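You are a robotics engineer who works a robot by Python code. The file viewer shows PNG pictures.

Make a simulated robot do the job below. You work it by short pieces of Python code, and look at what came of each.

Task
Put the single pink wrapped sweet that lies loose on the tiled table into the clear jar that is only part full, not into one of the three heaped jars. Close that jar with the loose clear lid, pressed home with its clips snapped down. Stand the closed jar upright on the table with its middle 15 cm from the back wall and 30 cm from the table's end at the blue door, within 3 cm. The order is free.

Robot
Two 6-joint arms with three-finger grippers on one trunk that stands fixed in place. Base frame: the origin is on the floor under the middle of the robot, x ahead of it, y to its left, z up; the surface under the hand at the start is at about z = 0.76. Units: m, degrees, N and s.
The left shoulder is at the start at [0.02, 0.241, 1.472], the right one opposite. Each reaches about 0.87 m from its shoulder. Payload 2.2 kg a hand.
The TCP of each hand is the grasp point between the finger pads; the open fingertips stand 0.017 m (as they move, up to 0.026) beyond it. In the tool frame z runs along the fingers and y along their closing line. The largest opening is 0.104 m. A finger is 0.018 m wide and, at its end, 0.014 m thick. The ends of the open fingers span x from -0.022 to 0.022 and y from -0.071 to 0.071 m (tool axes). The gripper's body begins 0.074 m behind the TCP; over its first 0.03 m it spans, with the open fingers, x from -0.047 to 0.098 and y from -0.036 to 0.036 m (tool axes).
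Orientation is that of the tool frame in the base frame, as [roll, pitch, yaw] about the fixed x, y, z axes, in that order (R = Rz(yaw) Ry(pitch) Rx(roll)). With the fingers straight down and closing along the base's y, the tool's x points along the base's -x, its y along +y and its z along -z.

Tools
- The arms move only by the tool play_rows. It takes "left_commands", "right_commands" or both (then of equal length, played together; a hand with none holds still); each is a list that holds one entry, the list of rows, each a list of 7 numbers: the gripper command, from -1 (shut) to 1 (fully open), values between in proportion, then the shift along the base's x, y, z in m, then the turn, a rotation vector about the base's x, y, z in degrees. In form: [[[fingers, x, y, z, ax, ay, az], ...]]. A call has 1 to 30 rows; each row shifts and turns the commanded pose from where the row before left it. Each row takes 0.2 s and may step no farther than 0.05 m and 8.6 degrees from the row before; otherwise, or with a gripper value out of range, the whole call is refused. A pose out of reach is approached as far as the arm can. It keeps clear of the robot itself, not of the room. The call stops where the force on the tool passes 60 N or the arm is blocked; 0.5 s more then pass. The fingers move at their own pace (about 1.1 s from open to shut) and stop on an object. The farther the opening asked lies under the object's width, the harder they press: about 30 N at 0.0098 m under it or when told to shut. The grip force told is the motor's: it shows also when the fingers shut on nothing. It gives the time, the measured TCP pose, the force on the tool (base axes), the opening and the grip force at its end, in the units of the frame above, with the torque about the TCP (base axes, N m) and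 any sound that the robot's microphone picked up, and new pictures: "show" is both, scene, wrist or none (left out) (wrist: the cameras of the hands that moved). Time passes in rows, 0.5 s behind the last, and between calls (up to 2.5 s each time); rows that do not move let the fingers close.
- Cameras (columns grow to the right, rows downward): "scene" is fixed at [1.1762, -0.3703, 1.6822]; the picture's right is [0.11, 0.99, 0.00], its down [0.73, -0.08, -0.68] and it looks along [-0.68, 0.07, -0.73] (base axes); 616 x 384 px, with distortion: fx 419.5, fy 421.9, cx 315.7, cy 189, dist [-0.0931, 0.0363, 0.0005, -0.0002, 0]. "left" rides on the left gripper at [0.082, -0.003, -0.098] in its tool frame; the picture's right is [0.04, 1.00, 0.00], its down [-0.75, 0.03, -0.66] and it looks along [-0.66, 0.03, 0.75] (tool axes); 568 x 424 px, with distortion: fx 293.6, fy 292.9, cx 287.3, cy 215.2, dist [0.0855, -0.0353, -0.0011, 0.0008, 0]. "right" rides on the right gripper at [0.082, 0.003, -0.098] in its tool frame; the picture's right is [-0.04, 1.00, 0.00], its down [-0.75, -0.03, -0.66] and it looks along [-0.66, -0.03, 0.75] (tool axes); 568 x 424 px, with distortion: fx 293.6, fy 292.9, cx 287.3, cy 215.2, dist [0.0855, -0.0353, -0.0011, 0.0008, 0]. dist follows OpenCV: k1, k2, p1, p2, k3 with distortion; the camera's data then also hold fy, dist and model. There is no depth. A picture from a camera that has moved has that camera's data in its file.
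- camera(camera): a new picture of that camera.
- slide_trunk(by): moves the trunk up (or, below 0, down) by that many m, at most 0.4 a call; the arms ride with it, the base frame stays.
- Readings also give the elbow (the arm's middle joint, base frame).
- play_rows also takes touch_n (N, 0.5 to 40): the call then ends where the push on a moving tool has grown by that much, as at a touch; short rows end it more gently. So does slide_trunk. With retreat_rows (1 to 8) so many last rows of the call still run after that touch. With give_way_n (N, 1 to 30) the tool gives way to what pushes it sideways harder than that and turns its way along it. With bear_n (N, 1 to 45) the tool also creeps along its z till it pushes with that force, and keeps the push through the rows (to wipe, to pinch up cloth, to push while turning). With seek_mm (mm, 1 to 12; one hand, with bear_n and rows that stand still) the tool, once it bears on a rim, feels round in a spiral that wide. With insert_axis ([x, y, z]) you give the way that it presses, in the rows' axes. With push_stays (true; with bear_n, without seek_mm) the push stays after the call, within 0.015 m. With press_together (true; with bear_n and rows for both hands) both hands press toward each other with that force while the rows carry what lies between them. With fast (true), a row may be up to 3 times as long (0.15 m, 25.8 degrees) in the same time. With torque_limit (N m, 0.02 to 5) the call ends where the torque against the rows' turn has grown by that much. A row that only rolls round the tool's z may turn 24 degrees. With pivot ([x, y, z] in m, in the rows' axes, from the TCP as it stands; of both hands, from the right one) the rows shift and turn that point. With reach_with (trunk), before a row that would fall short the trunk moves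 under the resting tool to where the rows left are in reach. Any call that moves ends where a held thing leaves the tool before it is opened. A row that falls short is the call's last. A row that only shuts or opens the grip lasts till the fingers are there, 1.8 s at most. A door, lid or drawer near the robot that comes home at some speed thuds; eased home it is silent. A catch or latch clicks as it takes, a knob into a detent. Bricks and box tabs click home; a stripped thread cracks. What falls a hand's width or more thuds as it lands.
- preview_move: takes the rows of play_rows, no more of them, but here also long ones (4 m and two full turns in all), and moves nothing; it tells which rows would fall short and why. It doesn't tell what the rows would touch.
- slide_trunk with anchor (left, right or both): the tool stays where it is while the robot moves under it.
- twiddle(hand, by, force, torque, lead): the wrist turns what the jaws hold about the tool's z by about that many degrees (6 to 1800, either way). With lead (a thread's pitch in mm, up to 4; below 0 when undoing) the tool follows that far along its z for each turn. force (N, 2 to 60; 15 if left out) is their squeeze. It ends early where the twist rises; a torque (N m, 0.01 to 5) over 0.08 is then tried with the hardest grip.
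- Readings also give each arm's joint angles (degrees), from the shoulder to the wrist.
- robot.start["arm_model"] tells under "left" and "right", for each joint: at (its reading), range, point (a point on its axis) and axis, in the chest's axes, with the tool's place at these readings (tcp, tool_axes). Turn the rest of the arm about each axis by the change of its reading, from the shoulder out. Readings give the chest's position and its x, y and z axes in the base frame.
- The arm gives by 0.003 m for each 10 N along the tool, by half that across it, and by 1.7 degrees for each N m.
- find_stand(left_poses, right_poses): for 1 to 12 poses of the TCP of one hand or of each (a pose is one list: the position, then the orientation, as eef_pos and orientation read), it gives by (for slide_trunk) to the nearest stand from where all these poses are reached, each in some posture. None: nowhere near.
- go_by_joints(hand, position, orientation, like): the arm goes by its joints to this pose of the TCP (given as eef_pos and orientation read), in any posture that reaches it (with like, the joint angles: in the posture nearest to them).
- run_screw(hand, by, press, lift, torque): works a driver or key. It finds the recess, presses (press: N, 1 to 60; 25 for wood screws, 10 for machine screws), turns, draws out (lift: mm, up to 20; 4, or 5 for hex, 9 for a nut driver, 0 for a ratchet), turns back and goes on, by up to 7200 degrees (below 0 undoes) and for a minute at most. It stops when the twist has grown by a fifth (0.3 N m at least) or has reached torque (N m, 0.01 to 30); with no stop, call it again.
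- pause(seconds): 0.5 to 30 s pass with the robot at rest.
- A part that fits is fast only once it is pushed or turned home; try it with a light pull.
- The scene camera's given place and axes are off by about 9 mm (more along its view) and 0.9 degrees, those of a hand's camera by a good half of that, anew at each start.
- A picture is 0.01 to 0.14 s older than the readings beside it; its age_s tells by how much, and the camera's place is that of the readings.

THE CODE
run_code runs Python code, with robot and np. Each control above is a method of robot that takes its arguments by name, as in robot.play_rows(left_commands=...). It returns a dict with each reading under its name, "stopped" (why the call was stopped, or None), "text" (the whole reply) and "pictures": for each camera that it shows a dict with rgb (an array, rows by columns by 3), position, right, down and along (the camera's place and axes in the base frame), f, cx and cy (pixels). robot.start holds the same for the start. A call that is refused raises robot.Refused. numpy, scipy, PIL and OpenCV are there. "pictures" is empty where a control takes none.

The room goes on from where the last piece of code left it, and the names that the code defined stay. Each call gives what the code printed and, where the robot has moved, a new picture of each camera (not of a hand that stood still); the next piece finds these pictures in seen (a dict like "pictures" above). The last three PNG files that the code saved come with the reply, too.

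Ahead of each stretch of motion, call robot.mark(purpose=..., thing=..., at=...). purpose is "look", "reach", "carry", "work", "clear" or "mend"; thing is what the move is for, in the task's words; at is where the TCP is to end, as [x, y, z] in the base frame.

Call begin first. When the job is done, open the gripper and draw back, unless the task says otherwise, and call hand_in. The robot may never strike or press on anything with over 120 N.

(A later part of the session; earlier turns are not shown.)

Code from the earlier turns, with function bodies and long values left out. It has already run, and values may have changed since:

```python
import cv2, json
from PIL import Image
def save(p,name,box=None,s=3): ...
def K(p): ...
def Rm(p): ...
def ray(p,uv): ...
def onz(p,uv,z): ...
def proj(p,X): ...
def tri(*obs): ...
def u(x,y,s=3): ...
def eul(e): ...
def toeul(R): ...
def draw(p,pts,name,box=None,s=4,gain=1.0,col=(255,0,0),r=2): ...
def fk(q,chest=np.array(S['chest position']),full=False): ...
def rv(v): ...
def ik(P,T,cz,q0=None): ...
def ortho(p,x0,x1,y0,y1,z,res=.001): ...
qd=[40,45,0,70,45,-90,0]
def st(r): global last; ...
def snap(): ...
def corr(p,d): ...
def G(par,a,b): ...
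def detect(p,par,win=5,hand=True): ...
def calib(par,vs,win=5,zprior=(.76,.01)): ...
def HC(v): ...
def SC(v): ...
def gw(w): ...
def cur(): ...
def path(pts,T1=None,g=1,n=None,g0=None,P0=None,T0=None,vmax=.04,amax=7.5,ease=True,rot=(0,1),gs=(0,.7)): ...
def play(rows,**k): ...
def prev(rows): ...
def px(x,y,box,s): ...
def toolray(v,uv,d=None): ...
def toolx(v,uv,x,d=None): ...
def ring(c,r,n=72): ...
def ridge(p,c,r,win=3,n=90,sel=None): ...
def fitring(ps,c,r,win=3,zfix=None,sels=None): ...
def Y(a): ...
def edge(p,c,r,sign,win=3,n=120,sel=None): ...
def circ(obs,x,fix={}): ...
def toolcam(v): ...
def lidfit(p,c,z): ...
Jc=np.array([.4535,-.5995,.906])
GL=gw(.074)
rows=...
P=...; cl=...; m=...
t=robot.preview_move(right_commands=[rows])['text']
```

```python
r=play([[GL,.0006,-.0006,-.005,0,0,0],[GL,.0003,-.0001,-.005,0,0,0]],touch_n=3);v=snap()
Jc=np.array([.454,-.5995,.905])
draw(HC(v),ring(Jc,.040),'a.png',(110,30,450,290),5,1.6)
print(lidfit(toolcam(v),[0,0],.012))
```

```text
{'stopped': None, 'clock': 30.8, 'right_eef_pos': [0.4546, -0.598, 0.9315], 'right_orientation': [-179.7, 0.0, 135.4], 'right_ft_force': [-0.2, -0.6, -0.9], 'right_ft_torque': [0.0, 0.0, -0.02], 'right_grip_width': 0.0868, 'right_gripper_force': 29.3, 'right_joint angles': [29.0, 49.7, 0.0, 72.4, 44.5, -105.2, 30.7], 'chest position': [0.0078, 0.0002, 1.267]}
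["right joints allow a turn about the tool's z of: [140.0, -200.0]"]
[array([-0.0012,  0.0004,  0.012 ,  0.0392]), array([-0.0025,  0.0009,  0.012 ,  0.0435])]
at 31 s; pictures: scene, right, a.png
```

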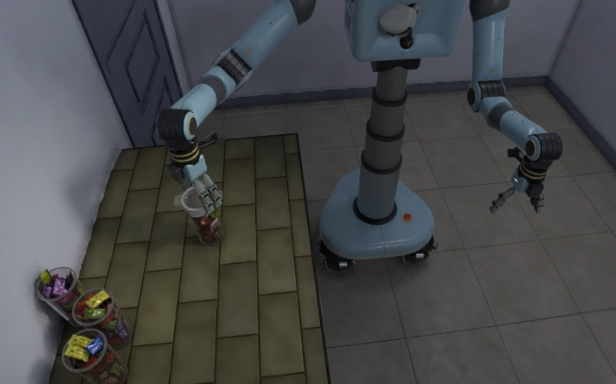

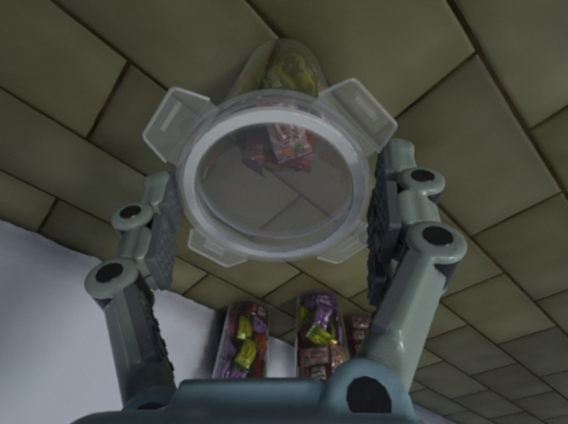

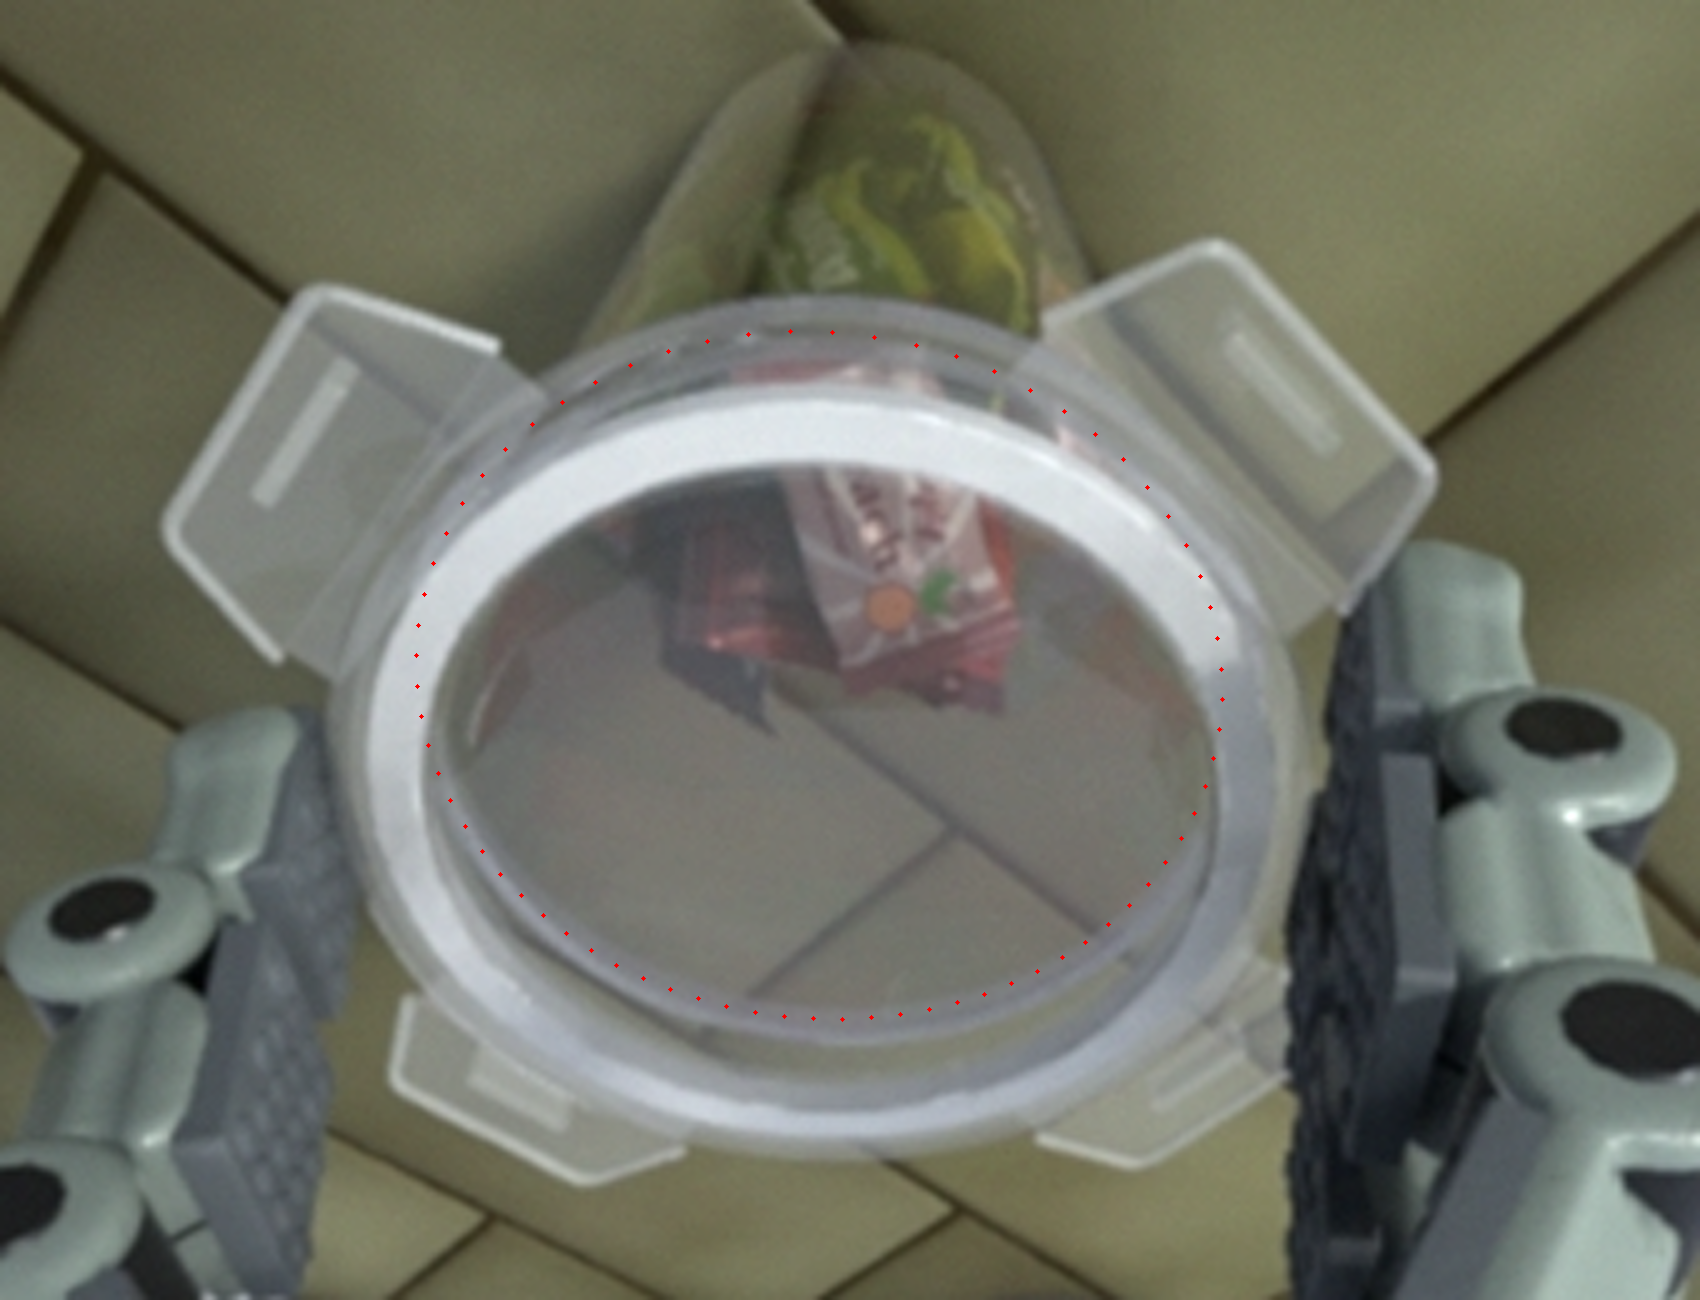

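```python
robot.mark(purpose='work',thing='press the lid home on the jar',at=[.4548,-.5984,.918])
r=play([[GL,.0001,-.0002,-.003,0,0,0]]+[[GL,0,0,-.003,0,0,0]]*5,touch_n=7);v=snap()
draw(HC(v),None,'a.png',(110,30,450,290),5,1.6)
draw(SC(v),None,'b.png',(160,135,270,255),8,1.5)
```

```text
{'stopped': "stopped in row 6 (right hand): the force on the tool changed by as much as was asked; the commanded pose now lies on the row's line, as far along as the tool got", 'clock': 32.5, 'right_eef_pos': [0.4544, -0.5995, 0.9246], 'right_orientation': [-179.7, 0.0, 135.4], 'right_ft_force': [0.3, 0.9, 1.6], 'right_ft_torque': [0.08, 0.0, 0.0], 'right_grip_width': 0.0868, 'right_gripper_force': 30.3, 'right_joint angles': [28.7, 49.3, 0.0, 71.6, 44.1, -104.3, 30.3], 'chest position': [0.0077, 0.0005, 1.267]}
["right joints allow a turn about the tool's z of: [140.0, -200.0]", 'heard: snap', "stopped in row 6 (right hand): the force on the tool changed by as much as was asked; the commanded pose now lies on the row's line, as far along as the tool got"]
at 32 s; pictures: scene, right, a.png, b.png
```

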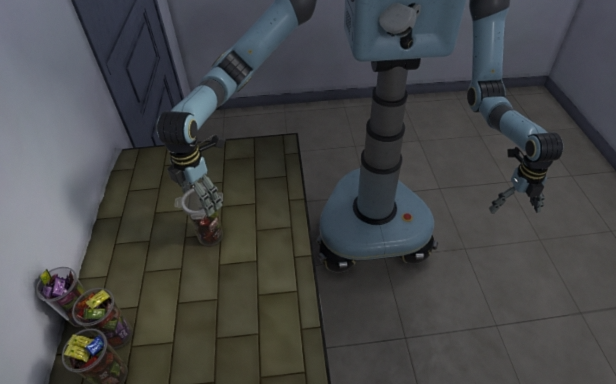

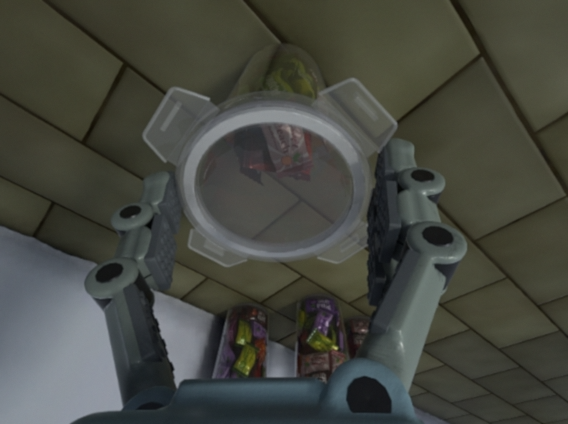

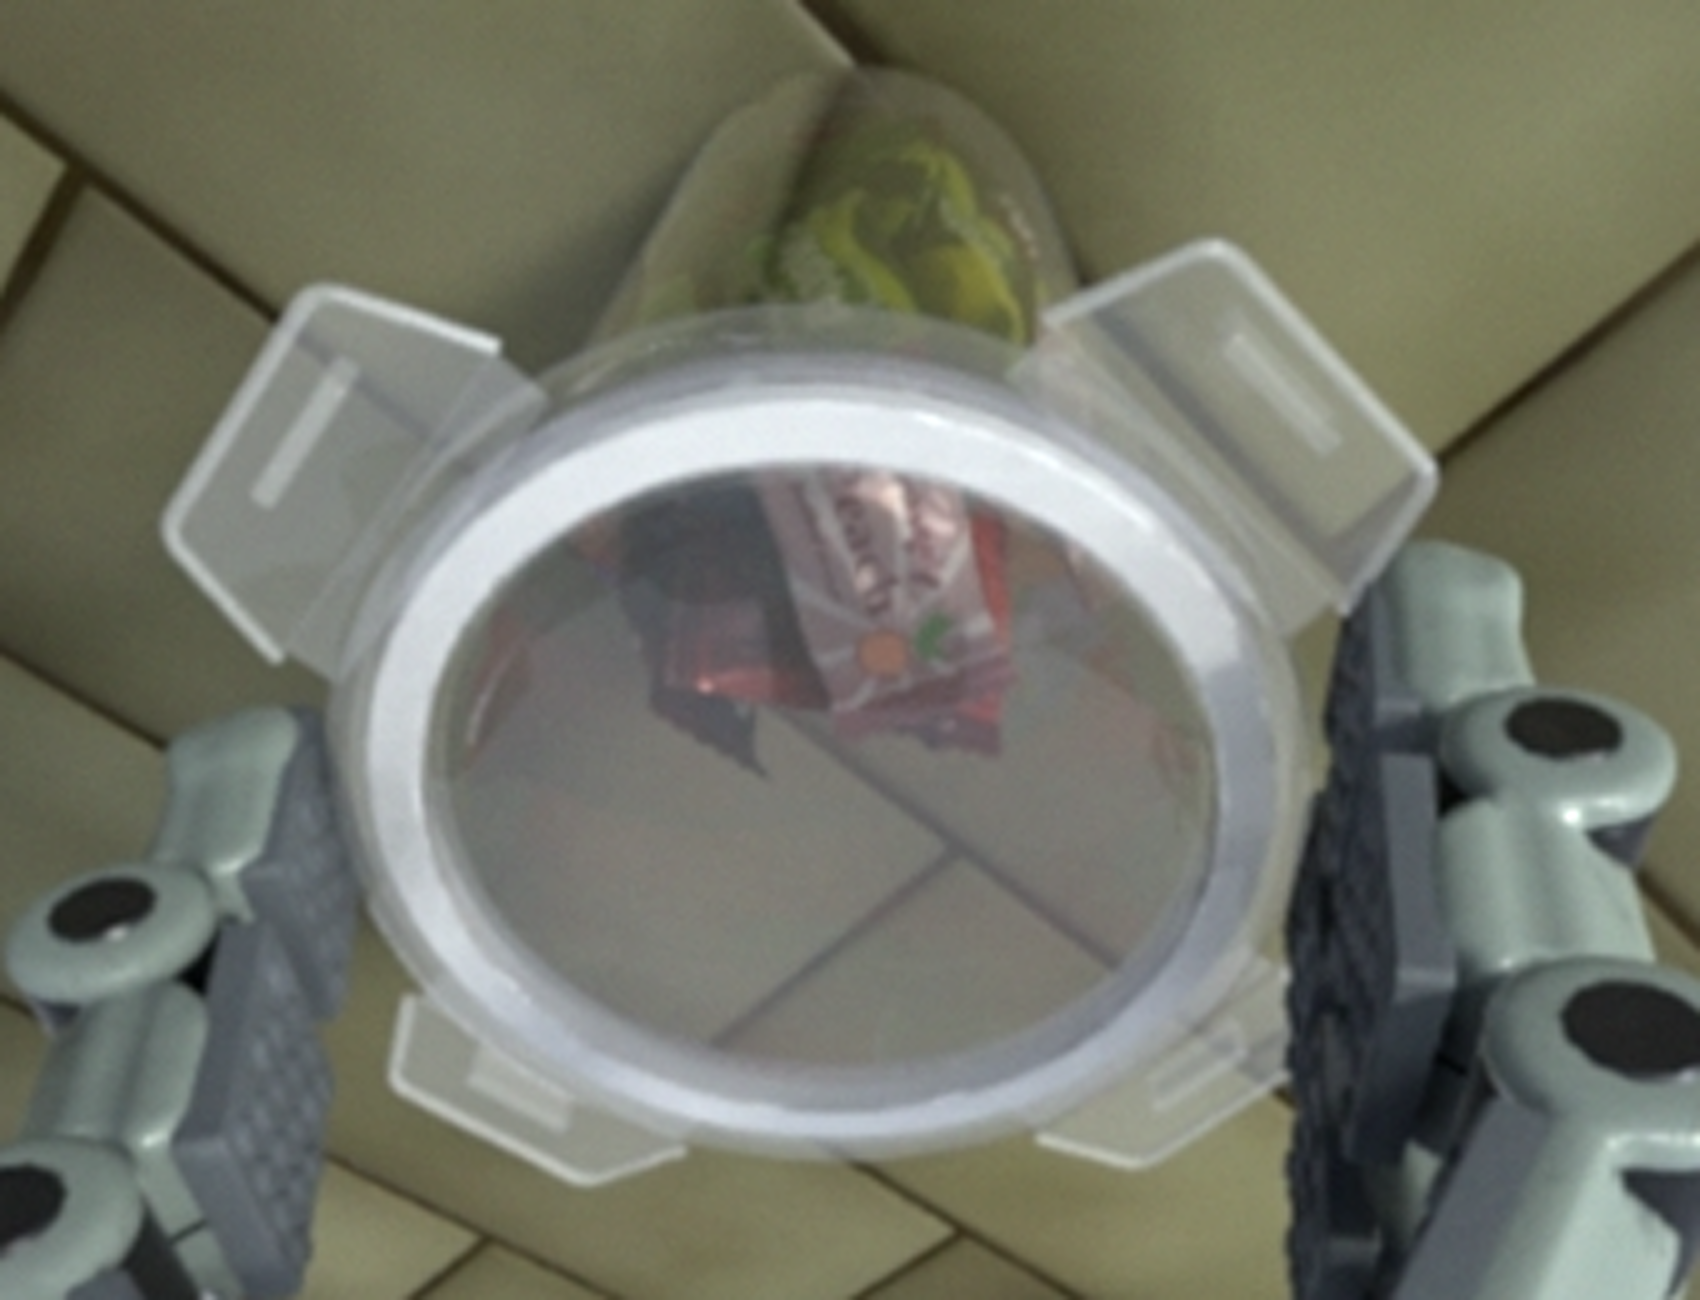

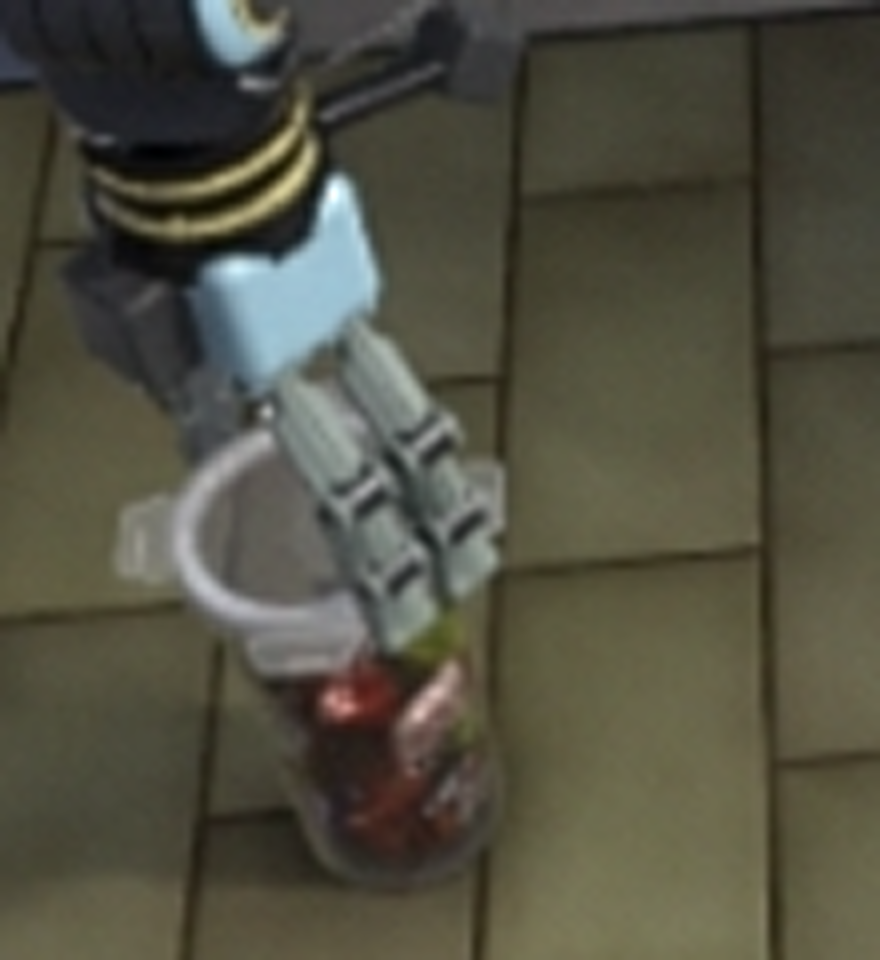

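```python
r=play([[GL,0,0,0,0,0,0]]*5,bear_n=20);v=snap();vP=v
print(r['text'])
draw(HC(v),None,'a.png',(110,30,450,290),5,1.6)
```

```text
{'stopped': None, 'clock': 33.6, 'right_eef_pos': [0.4546, -0.5992, 0.9244], 'right_orientation': [-179.6, 0.1, 135.4], 'right_ft_force': [-1.1, 0.2, 19.6], 'right_ft_torque': [0.13, 0.2, 0.0], 'right_grip_width': 0.0868, 'right_gripper_force': 29.7, 'right_joint angles': [29.0, 49.0, 0.0, 71.1, 43.6, -104.2, 29.9], 'chest position': [0.0076, 0.0023, 1.2666]}
["right joints allow a turn about the tool's z of: [140.0, -200.0]"]
clock: 33.6
left_eef_pos: [0.4991, 0.2412, 0.8154]
left_orientation: [-179.9, 0.3, -180.0]
left_ft_force: [0.1, 0.2, 0.2]
left_mean force: [0.06, -0.03, 0.13]
left_ft_torque: [0.04, 0.01, -0.02]
left_grip_width: 0.1038
left_gripper_force: 0.1
left_joint angles: [24.4, 0.0, 0.0, 85.1, 0.0, -107.5, 0.0]
left_elbow: [0.1905, 0.2409, 0.9609]
right_eef_pos: [0.4546, -0.5992, 0.9244]
right_orientation: [-179.6, 0.1, 135.4]
right_ft_force: [-1.1, 0.2, 19.6]
right_mean force: [-0.54, 0.41, 14.94]
right_ft_torque: [0.13, 0.2, 0.0]
right_grip_width: 0.0868
right_gripper_force: 29.7
right_joint angles: [29.0, 49.0, 0.0, 71.1, 43.6, -104.2, 29.9]
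right_elbow: [0.1582, -0.5005, 1.08]
right joints allow a turn about the tool's z of: [140.0, -200.0]
trunk travel left (down, up): [-0.458, 0.283]
chest position: [0.0076, 0.0023, 1.2666]
chest axes: [[0.9995, -0.0001, -0.0308], [0.0, 1.0, -0.0013], [0.0308, 0.0013, 0.9995]]
at 34 s; pictures: scene, a.png
```

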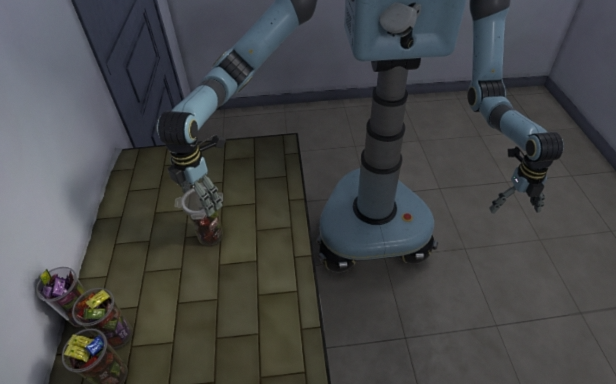

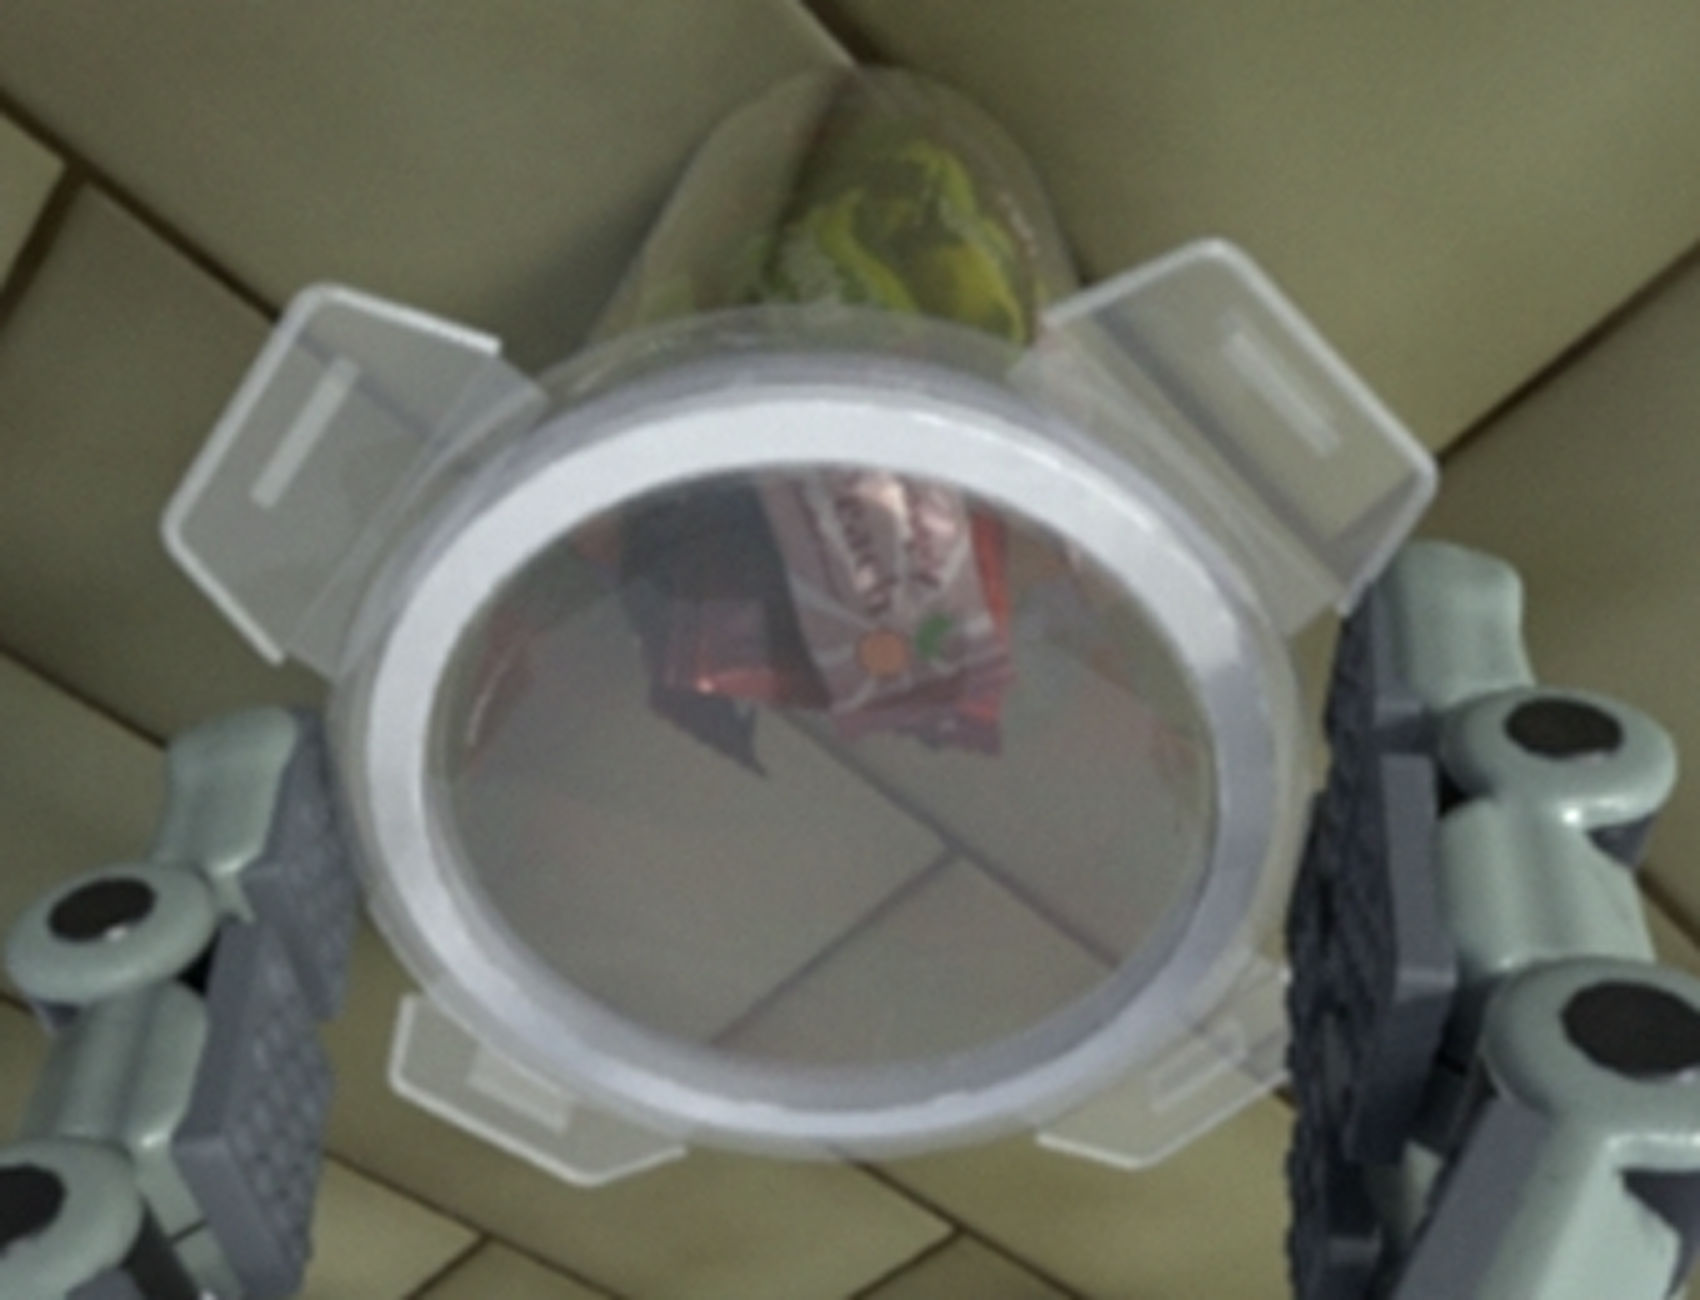

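```python
b=(110,30);p=HC(vP);cs=[]
for q1,q2 in[((162,530),(312,283)),((1220,238),(1438,476)),((390,1080),(582,1186))]:
    a1,a2=onz(p,px(*q1,b,5),.9105),onz(p,px(*q2,b,5),.9105);m=(a1+a2)[:2]/2;cs.append(m);m=m-vP['P'][:2]
    print(np.linalg.norm(m),np.degrees(np.arctan2(m[1],m[0])))
d=cs[1]-cs[2];ya=np.degrees(np.arctan2(d[1],d[0]))-90;print(ya,(cs[1]+cs[2])/2)
Jc=np.array([.4547,-.5994,.9105])
robot.mark(purpose='reach',thing="lid's first two clips",at=[Jc[0],Jc[1],.939])
g=gw(.097)
rows=[[g,0,0,0,0,0,0],[g,0,0,.007,0,0,0],[g,0,0,.007,0,0,0]]
P0=cur()[0]+[0,0,.014]
rows+=path([[Jc[0],Jc[1],.942],[Jc[0],Jc[1],.9395]],Y(ya),gw(.093),g0=g,P0=P0,amax=8.4)
r=play(rows);v=snap()
draw(HC(v),None,'a.png',(110,30,450,290),5,1.6)
draw(SC(v),None,'b.png',(160,135,270,255),8,1.5)
```

```text
0.058549910018851375 -177.51993477830314
0.05764280580539319 90.98935427392932
0.06054262938005234 -88.14456450752154
1.4330202640925336 [ 0.4551 -0.6006]
{'stopped': None, 'clock': 36.4, 'right_eef_pos': [0.4536, -0.5999, 0.9297], 'right_orientation': [179.7, -0.2, -178.9], 'right_ft_force': [-0.6, 0.5, 1.4], 'right_ft_torque': [-0.07, 0.04, -0.02], 'right_grip_width': 0.0936, 'right_gripper_force': 0.9, 'right_joint angles': [29.1, 49.7, 0.0, 71.8, 44.8, -105.0, -15.5], 'chest position': [0.0089, -0.0005, 1.2662]}
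["right joints allow a turn about the tool's z of: [180.0, -150.0]"]
at 37 s; pictures: scene, right, a.png, b.png
```

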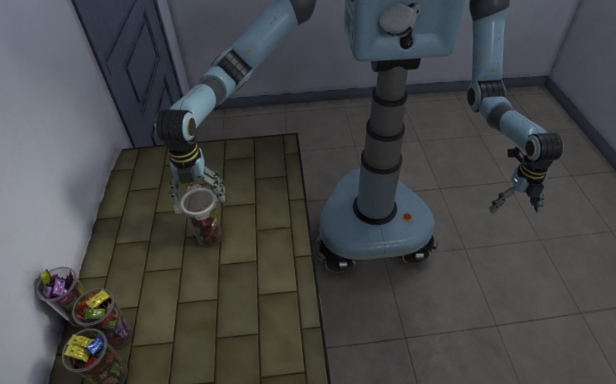

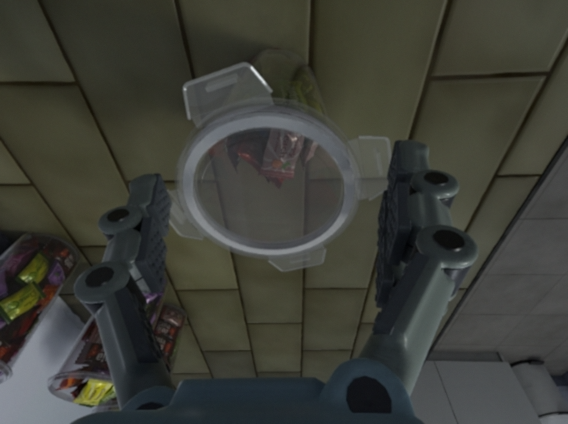

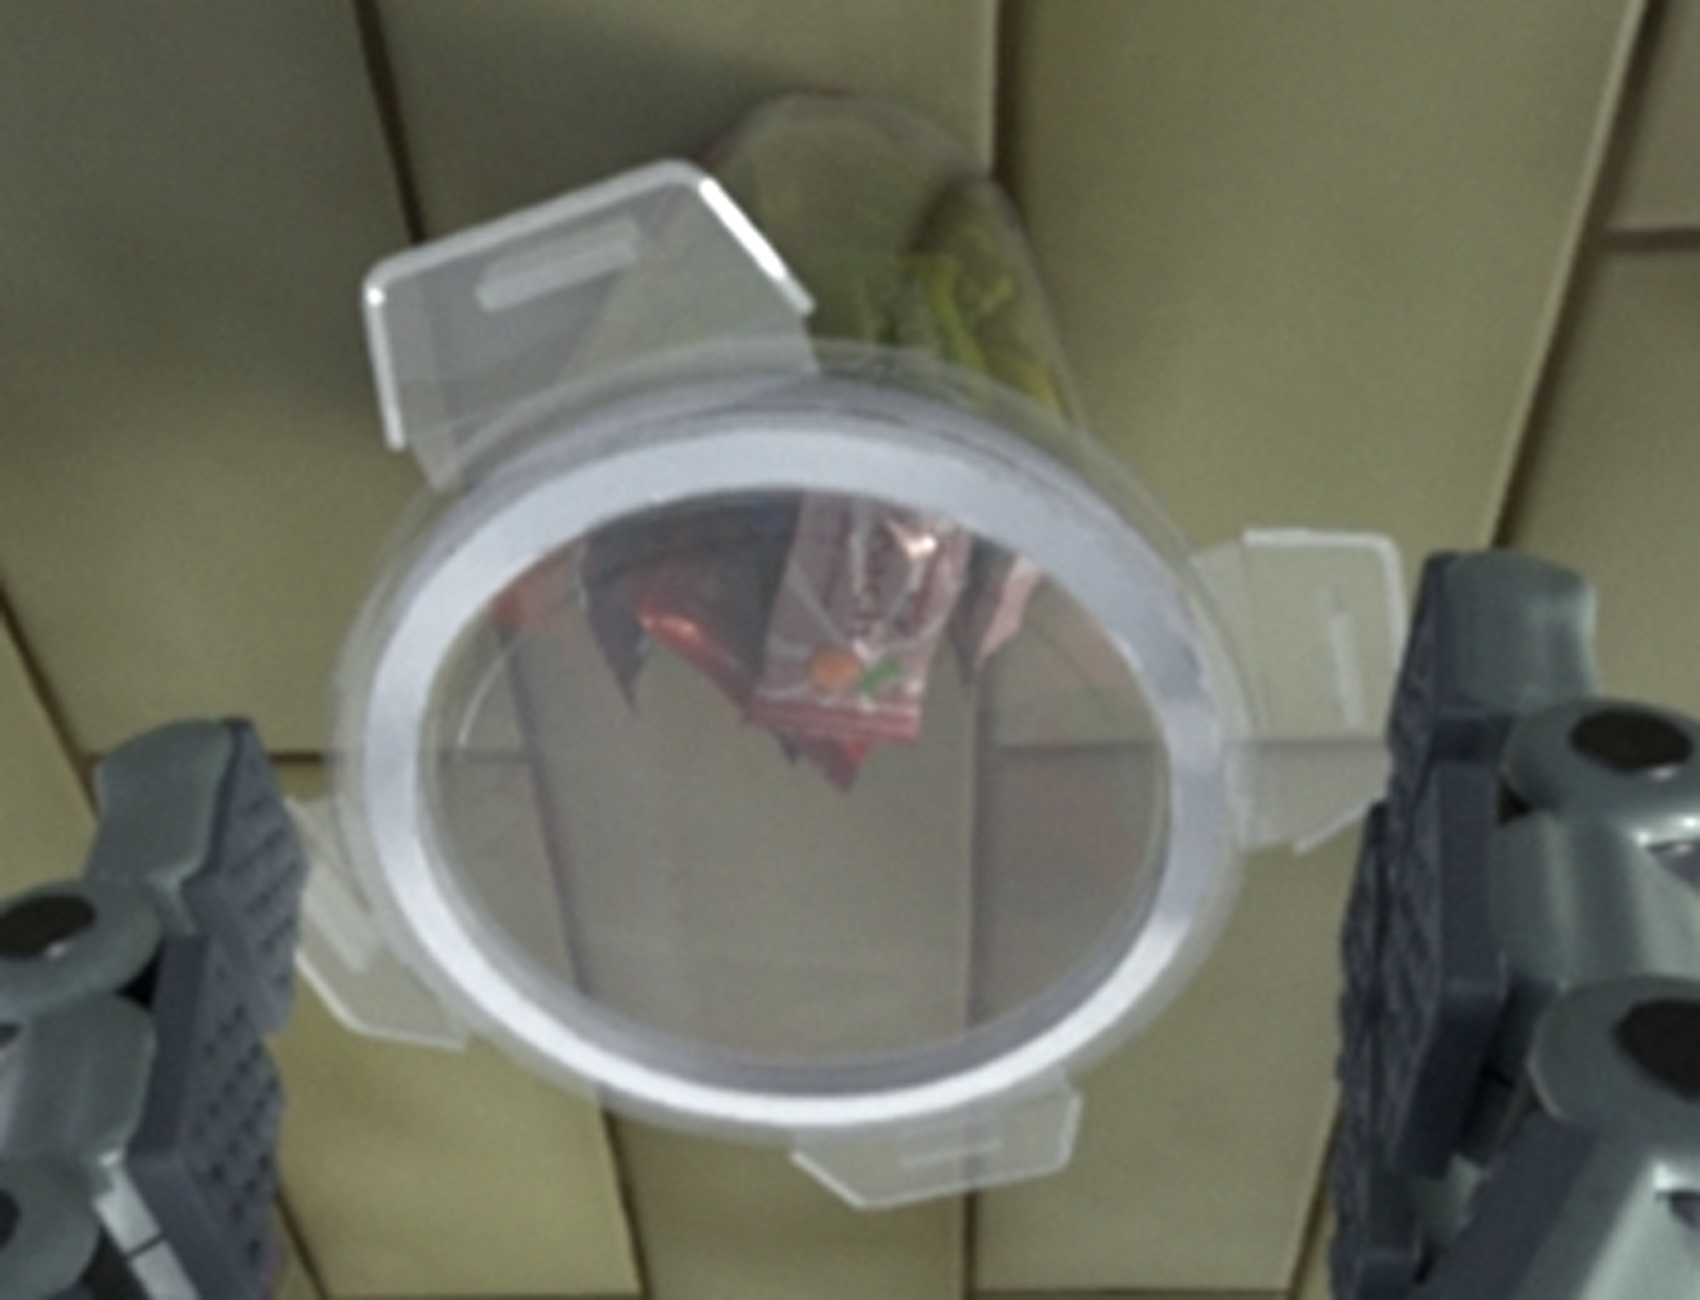

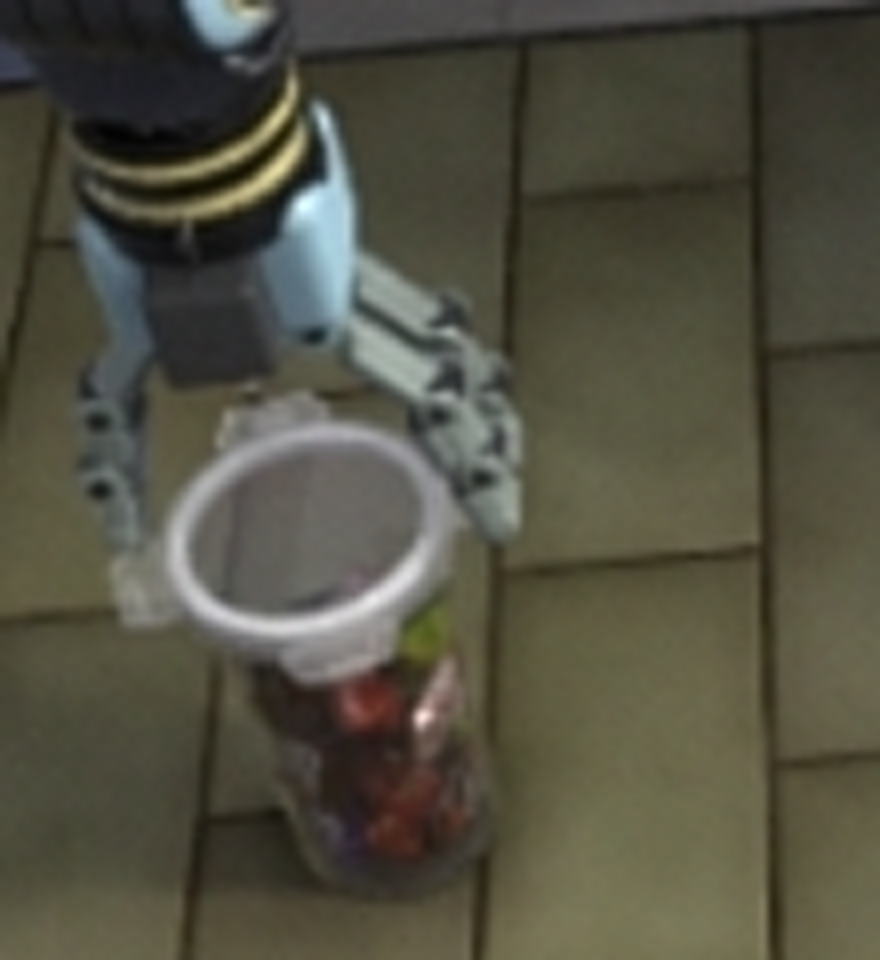

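```python
robot.mark(purpose='mend',thing="lid's clips",at=[.4536,-.5999,.939])
g=gw(.093)
r=play([[g,0,0,.005,0,0,0],[g,0,0,.005,0,0,0]]);v=snap()
draw(HC(v),None,'a.png',(110,30,450,290),5,1.6)
def lidortho(v,z=.9105,c=(.455,-.6),name='c.png'):
    ims=[]
    for p in(HC(v),SC(v)):
        o=np.clip(ortho(p,c[0]-.08,c[0]+.08,c[1]-.08,c[1]+.08,z,.0002)*1.6,0,255).astype(np.uint8)[:800,:800].copy()
        cv2.drawMarker(o,(400,400),(255,0,0));ims.append(o)
    Image.fromarray(np.hstack(ims)).save(name)
lidortho(v)
```

```text
{'stopped': None, 'clock': 37.3, 'right_eef_pos': [0.4524, -0.5997, 0.9379], 'right_orientation': [179.5, -0.2, -178.9], 'right_ft_force': [0.2, 0.1, 1.0], 'right_ft_torque': [0.01, 0.01, 0.0], 'right_grip_width': 0.0936, 'right_gripper_force': 0.1, 'right_joint angles': [29.5, 50.3, 0.0, 72.5, 45.5, -106.0, -15.0], 'chest position': [0.0091, -0.0005, 1.2662]}
["right joints allow a turn about the tool's z of: [180.0, -150.0]"]
at 37 s; pictures: scene, right, a.png, c.png
```

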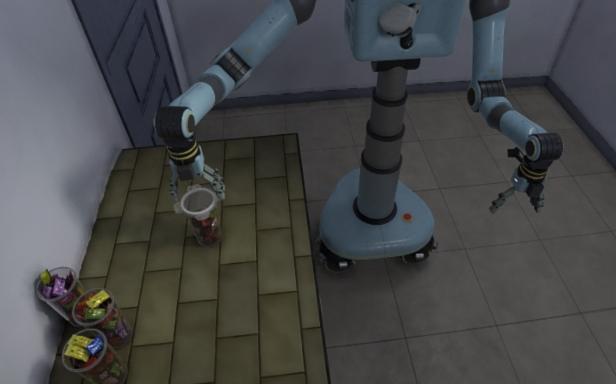

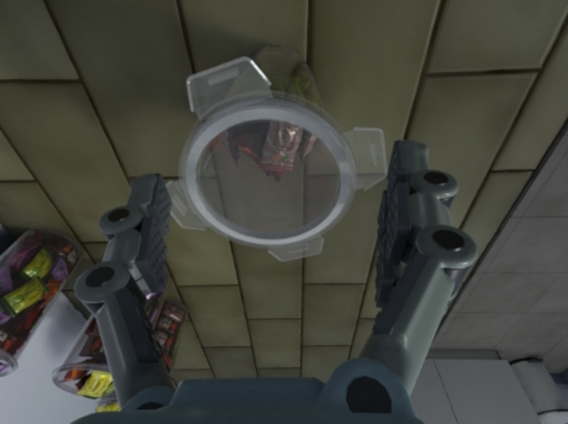

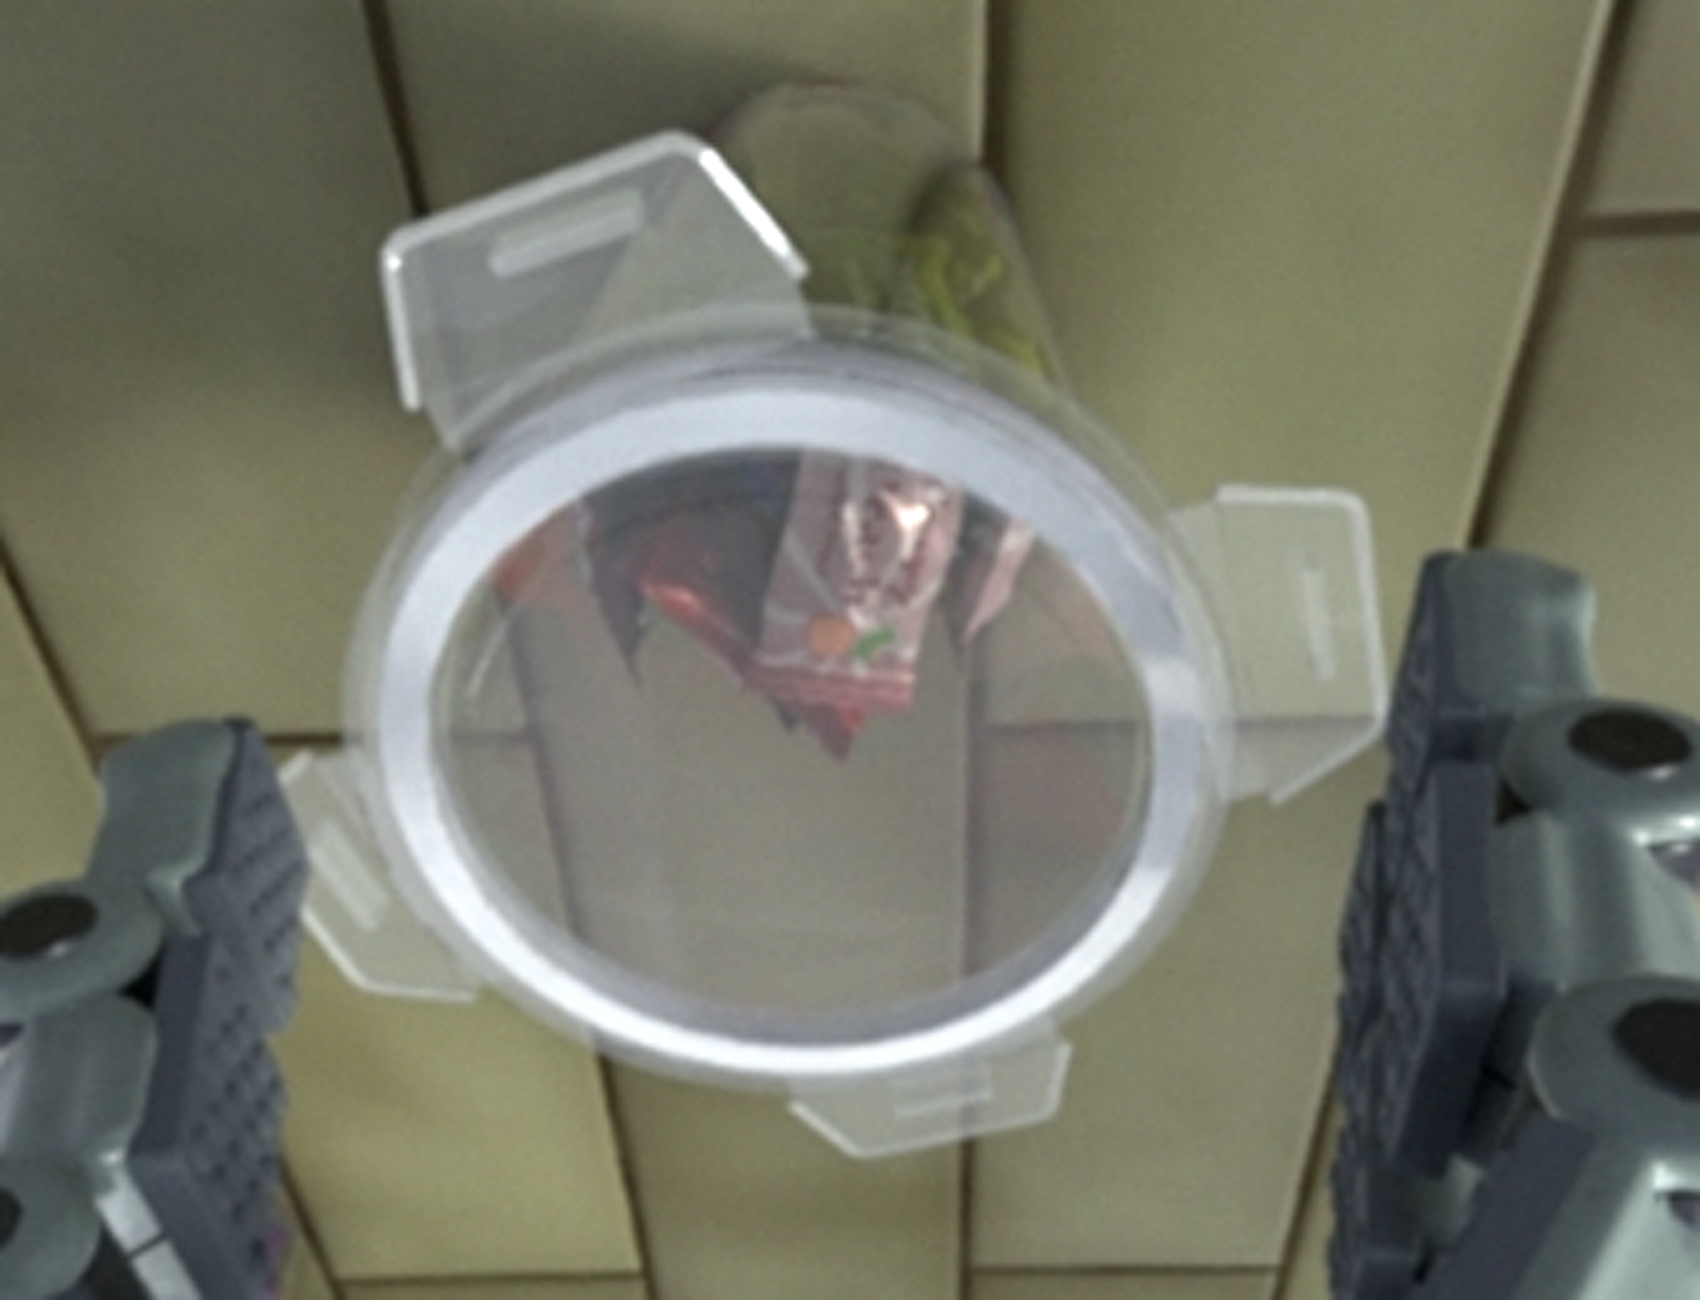

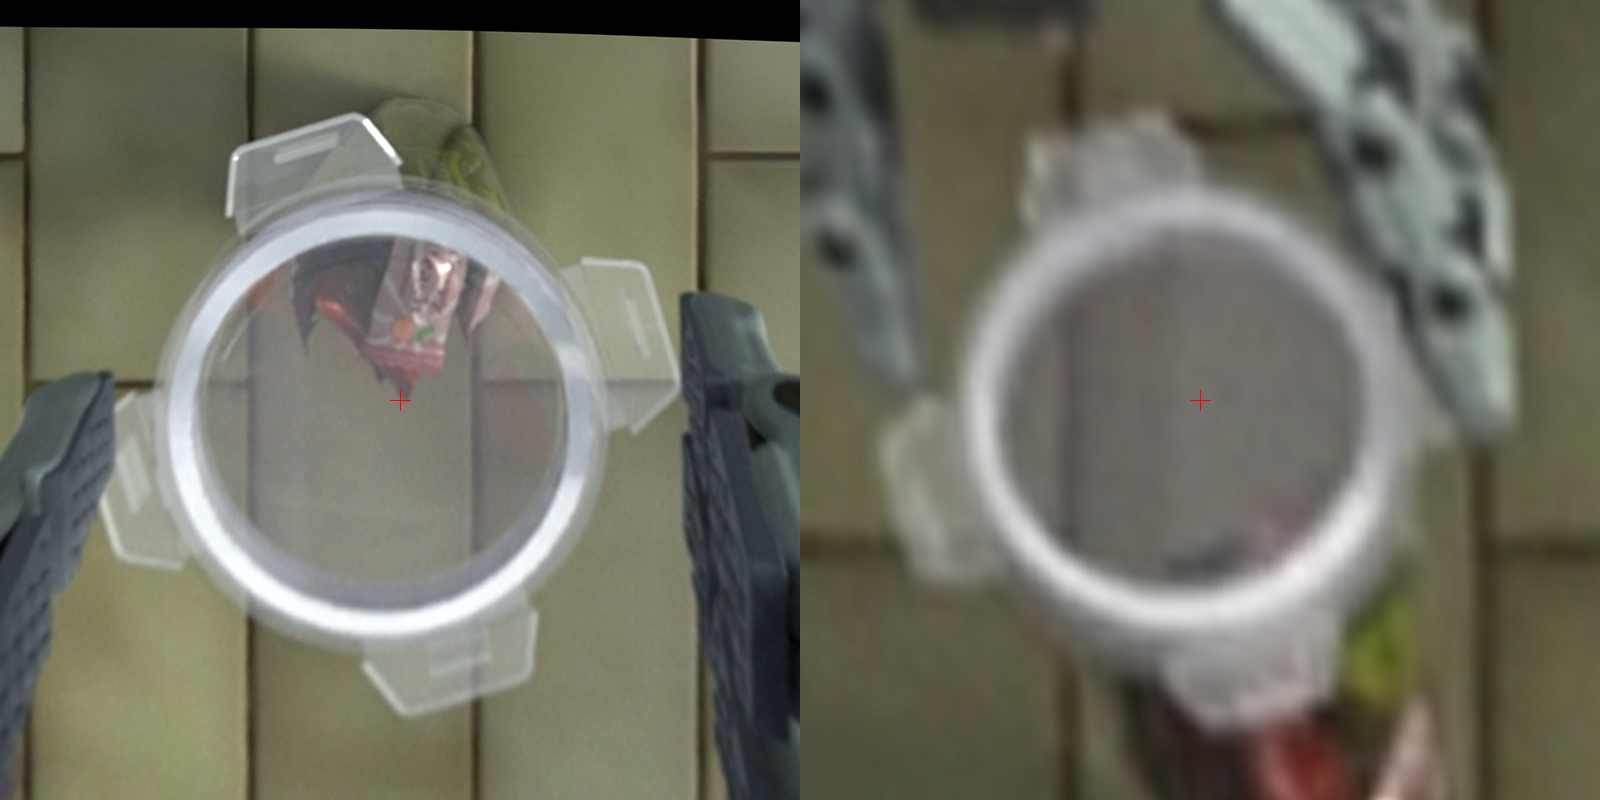

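```python
b=(110,30)
for uv,x in[((243,720),.009),((308,860),-.009),((1428,557),.022)]: print(toolx(v,px(*uv,b,5),x))
Jc=np.array([.4584,-.6035,.9105]);ya=17
robot.mark(purpose='work',thing="fold down the lid's first two clips",at=[Jc[0],Jc[1],.921])
r=play(path([[Jc[0],Jc[1],.9375]],Y(ya),g,n=3))
P=cur()[0]
r=play(path([[Jc[0],Jc[1],.934],[Jc[0],Jc[1],.930],[Jc[0],Jc[1],.923]],Y(ya),g,n=5,ease=False),touch_n=14);v=snap()
draw(HC(v),None,'a.png',(110,30,450,290),5,1.6)
draw(SC(v),None,'b.png',(160,135,270,255),8,1.5)
```

```text
[ 0.009  -0.0546  0.0189]
[-0.009  -0.0545  0.0205]
[0.022  0.0528 0.019 ]
{'stopped': None, 'clock': 38.4, 'right_eef_pos': [0.4603, -0.6039, 0.939], 'right_orientation': [-179.8, 0.4, -162.8], 'right_ft_force': [0.3, -0.3, -0.1], 'right_ft_torque': [-0.04, -0.03, -0.05], 'right_grip_width': 0.0936, 'right_gripper_force': 0.0, 'right_joint angles': [30.9, 49.4, 0.0, 70.9, 43.7, -105.4, -32.2], 'chest position': [0.009, -0.0006, 1.2662]}
["right joints allow a turn about the tool's z of: [200.0, -140.0]"]
{'stopped': None, 'clock': 39.8, 'right_eef_pos': [0.4585, -0.6028, 0.9238], 'right_orientation': [179.9, -0.2, -163.0], 'right_ft_force': [1.0, 0.1, 1.3], 'right_ft_torque': [-0.02, -0.02, -0.01], 'right_grip_width': 0.0936, 'right_gripper_force': 0.3, 'right_joint angles': [30.4, 48.5, 0.0, 69.4, 42.5, -104.3, -32.9], 'chest position': [0.0091, -0.0005, 1.2662]}
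["right joints allow a turn about the tool's z of: [200.0, -140.0]"]
at 40 s; pictures: scene, right, a.png, b.png
```

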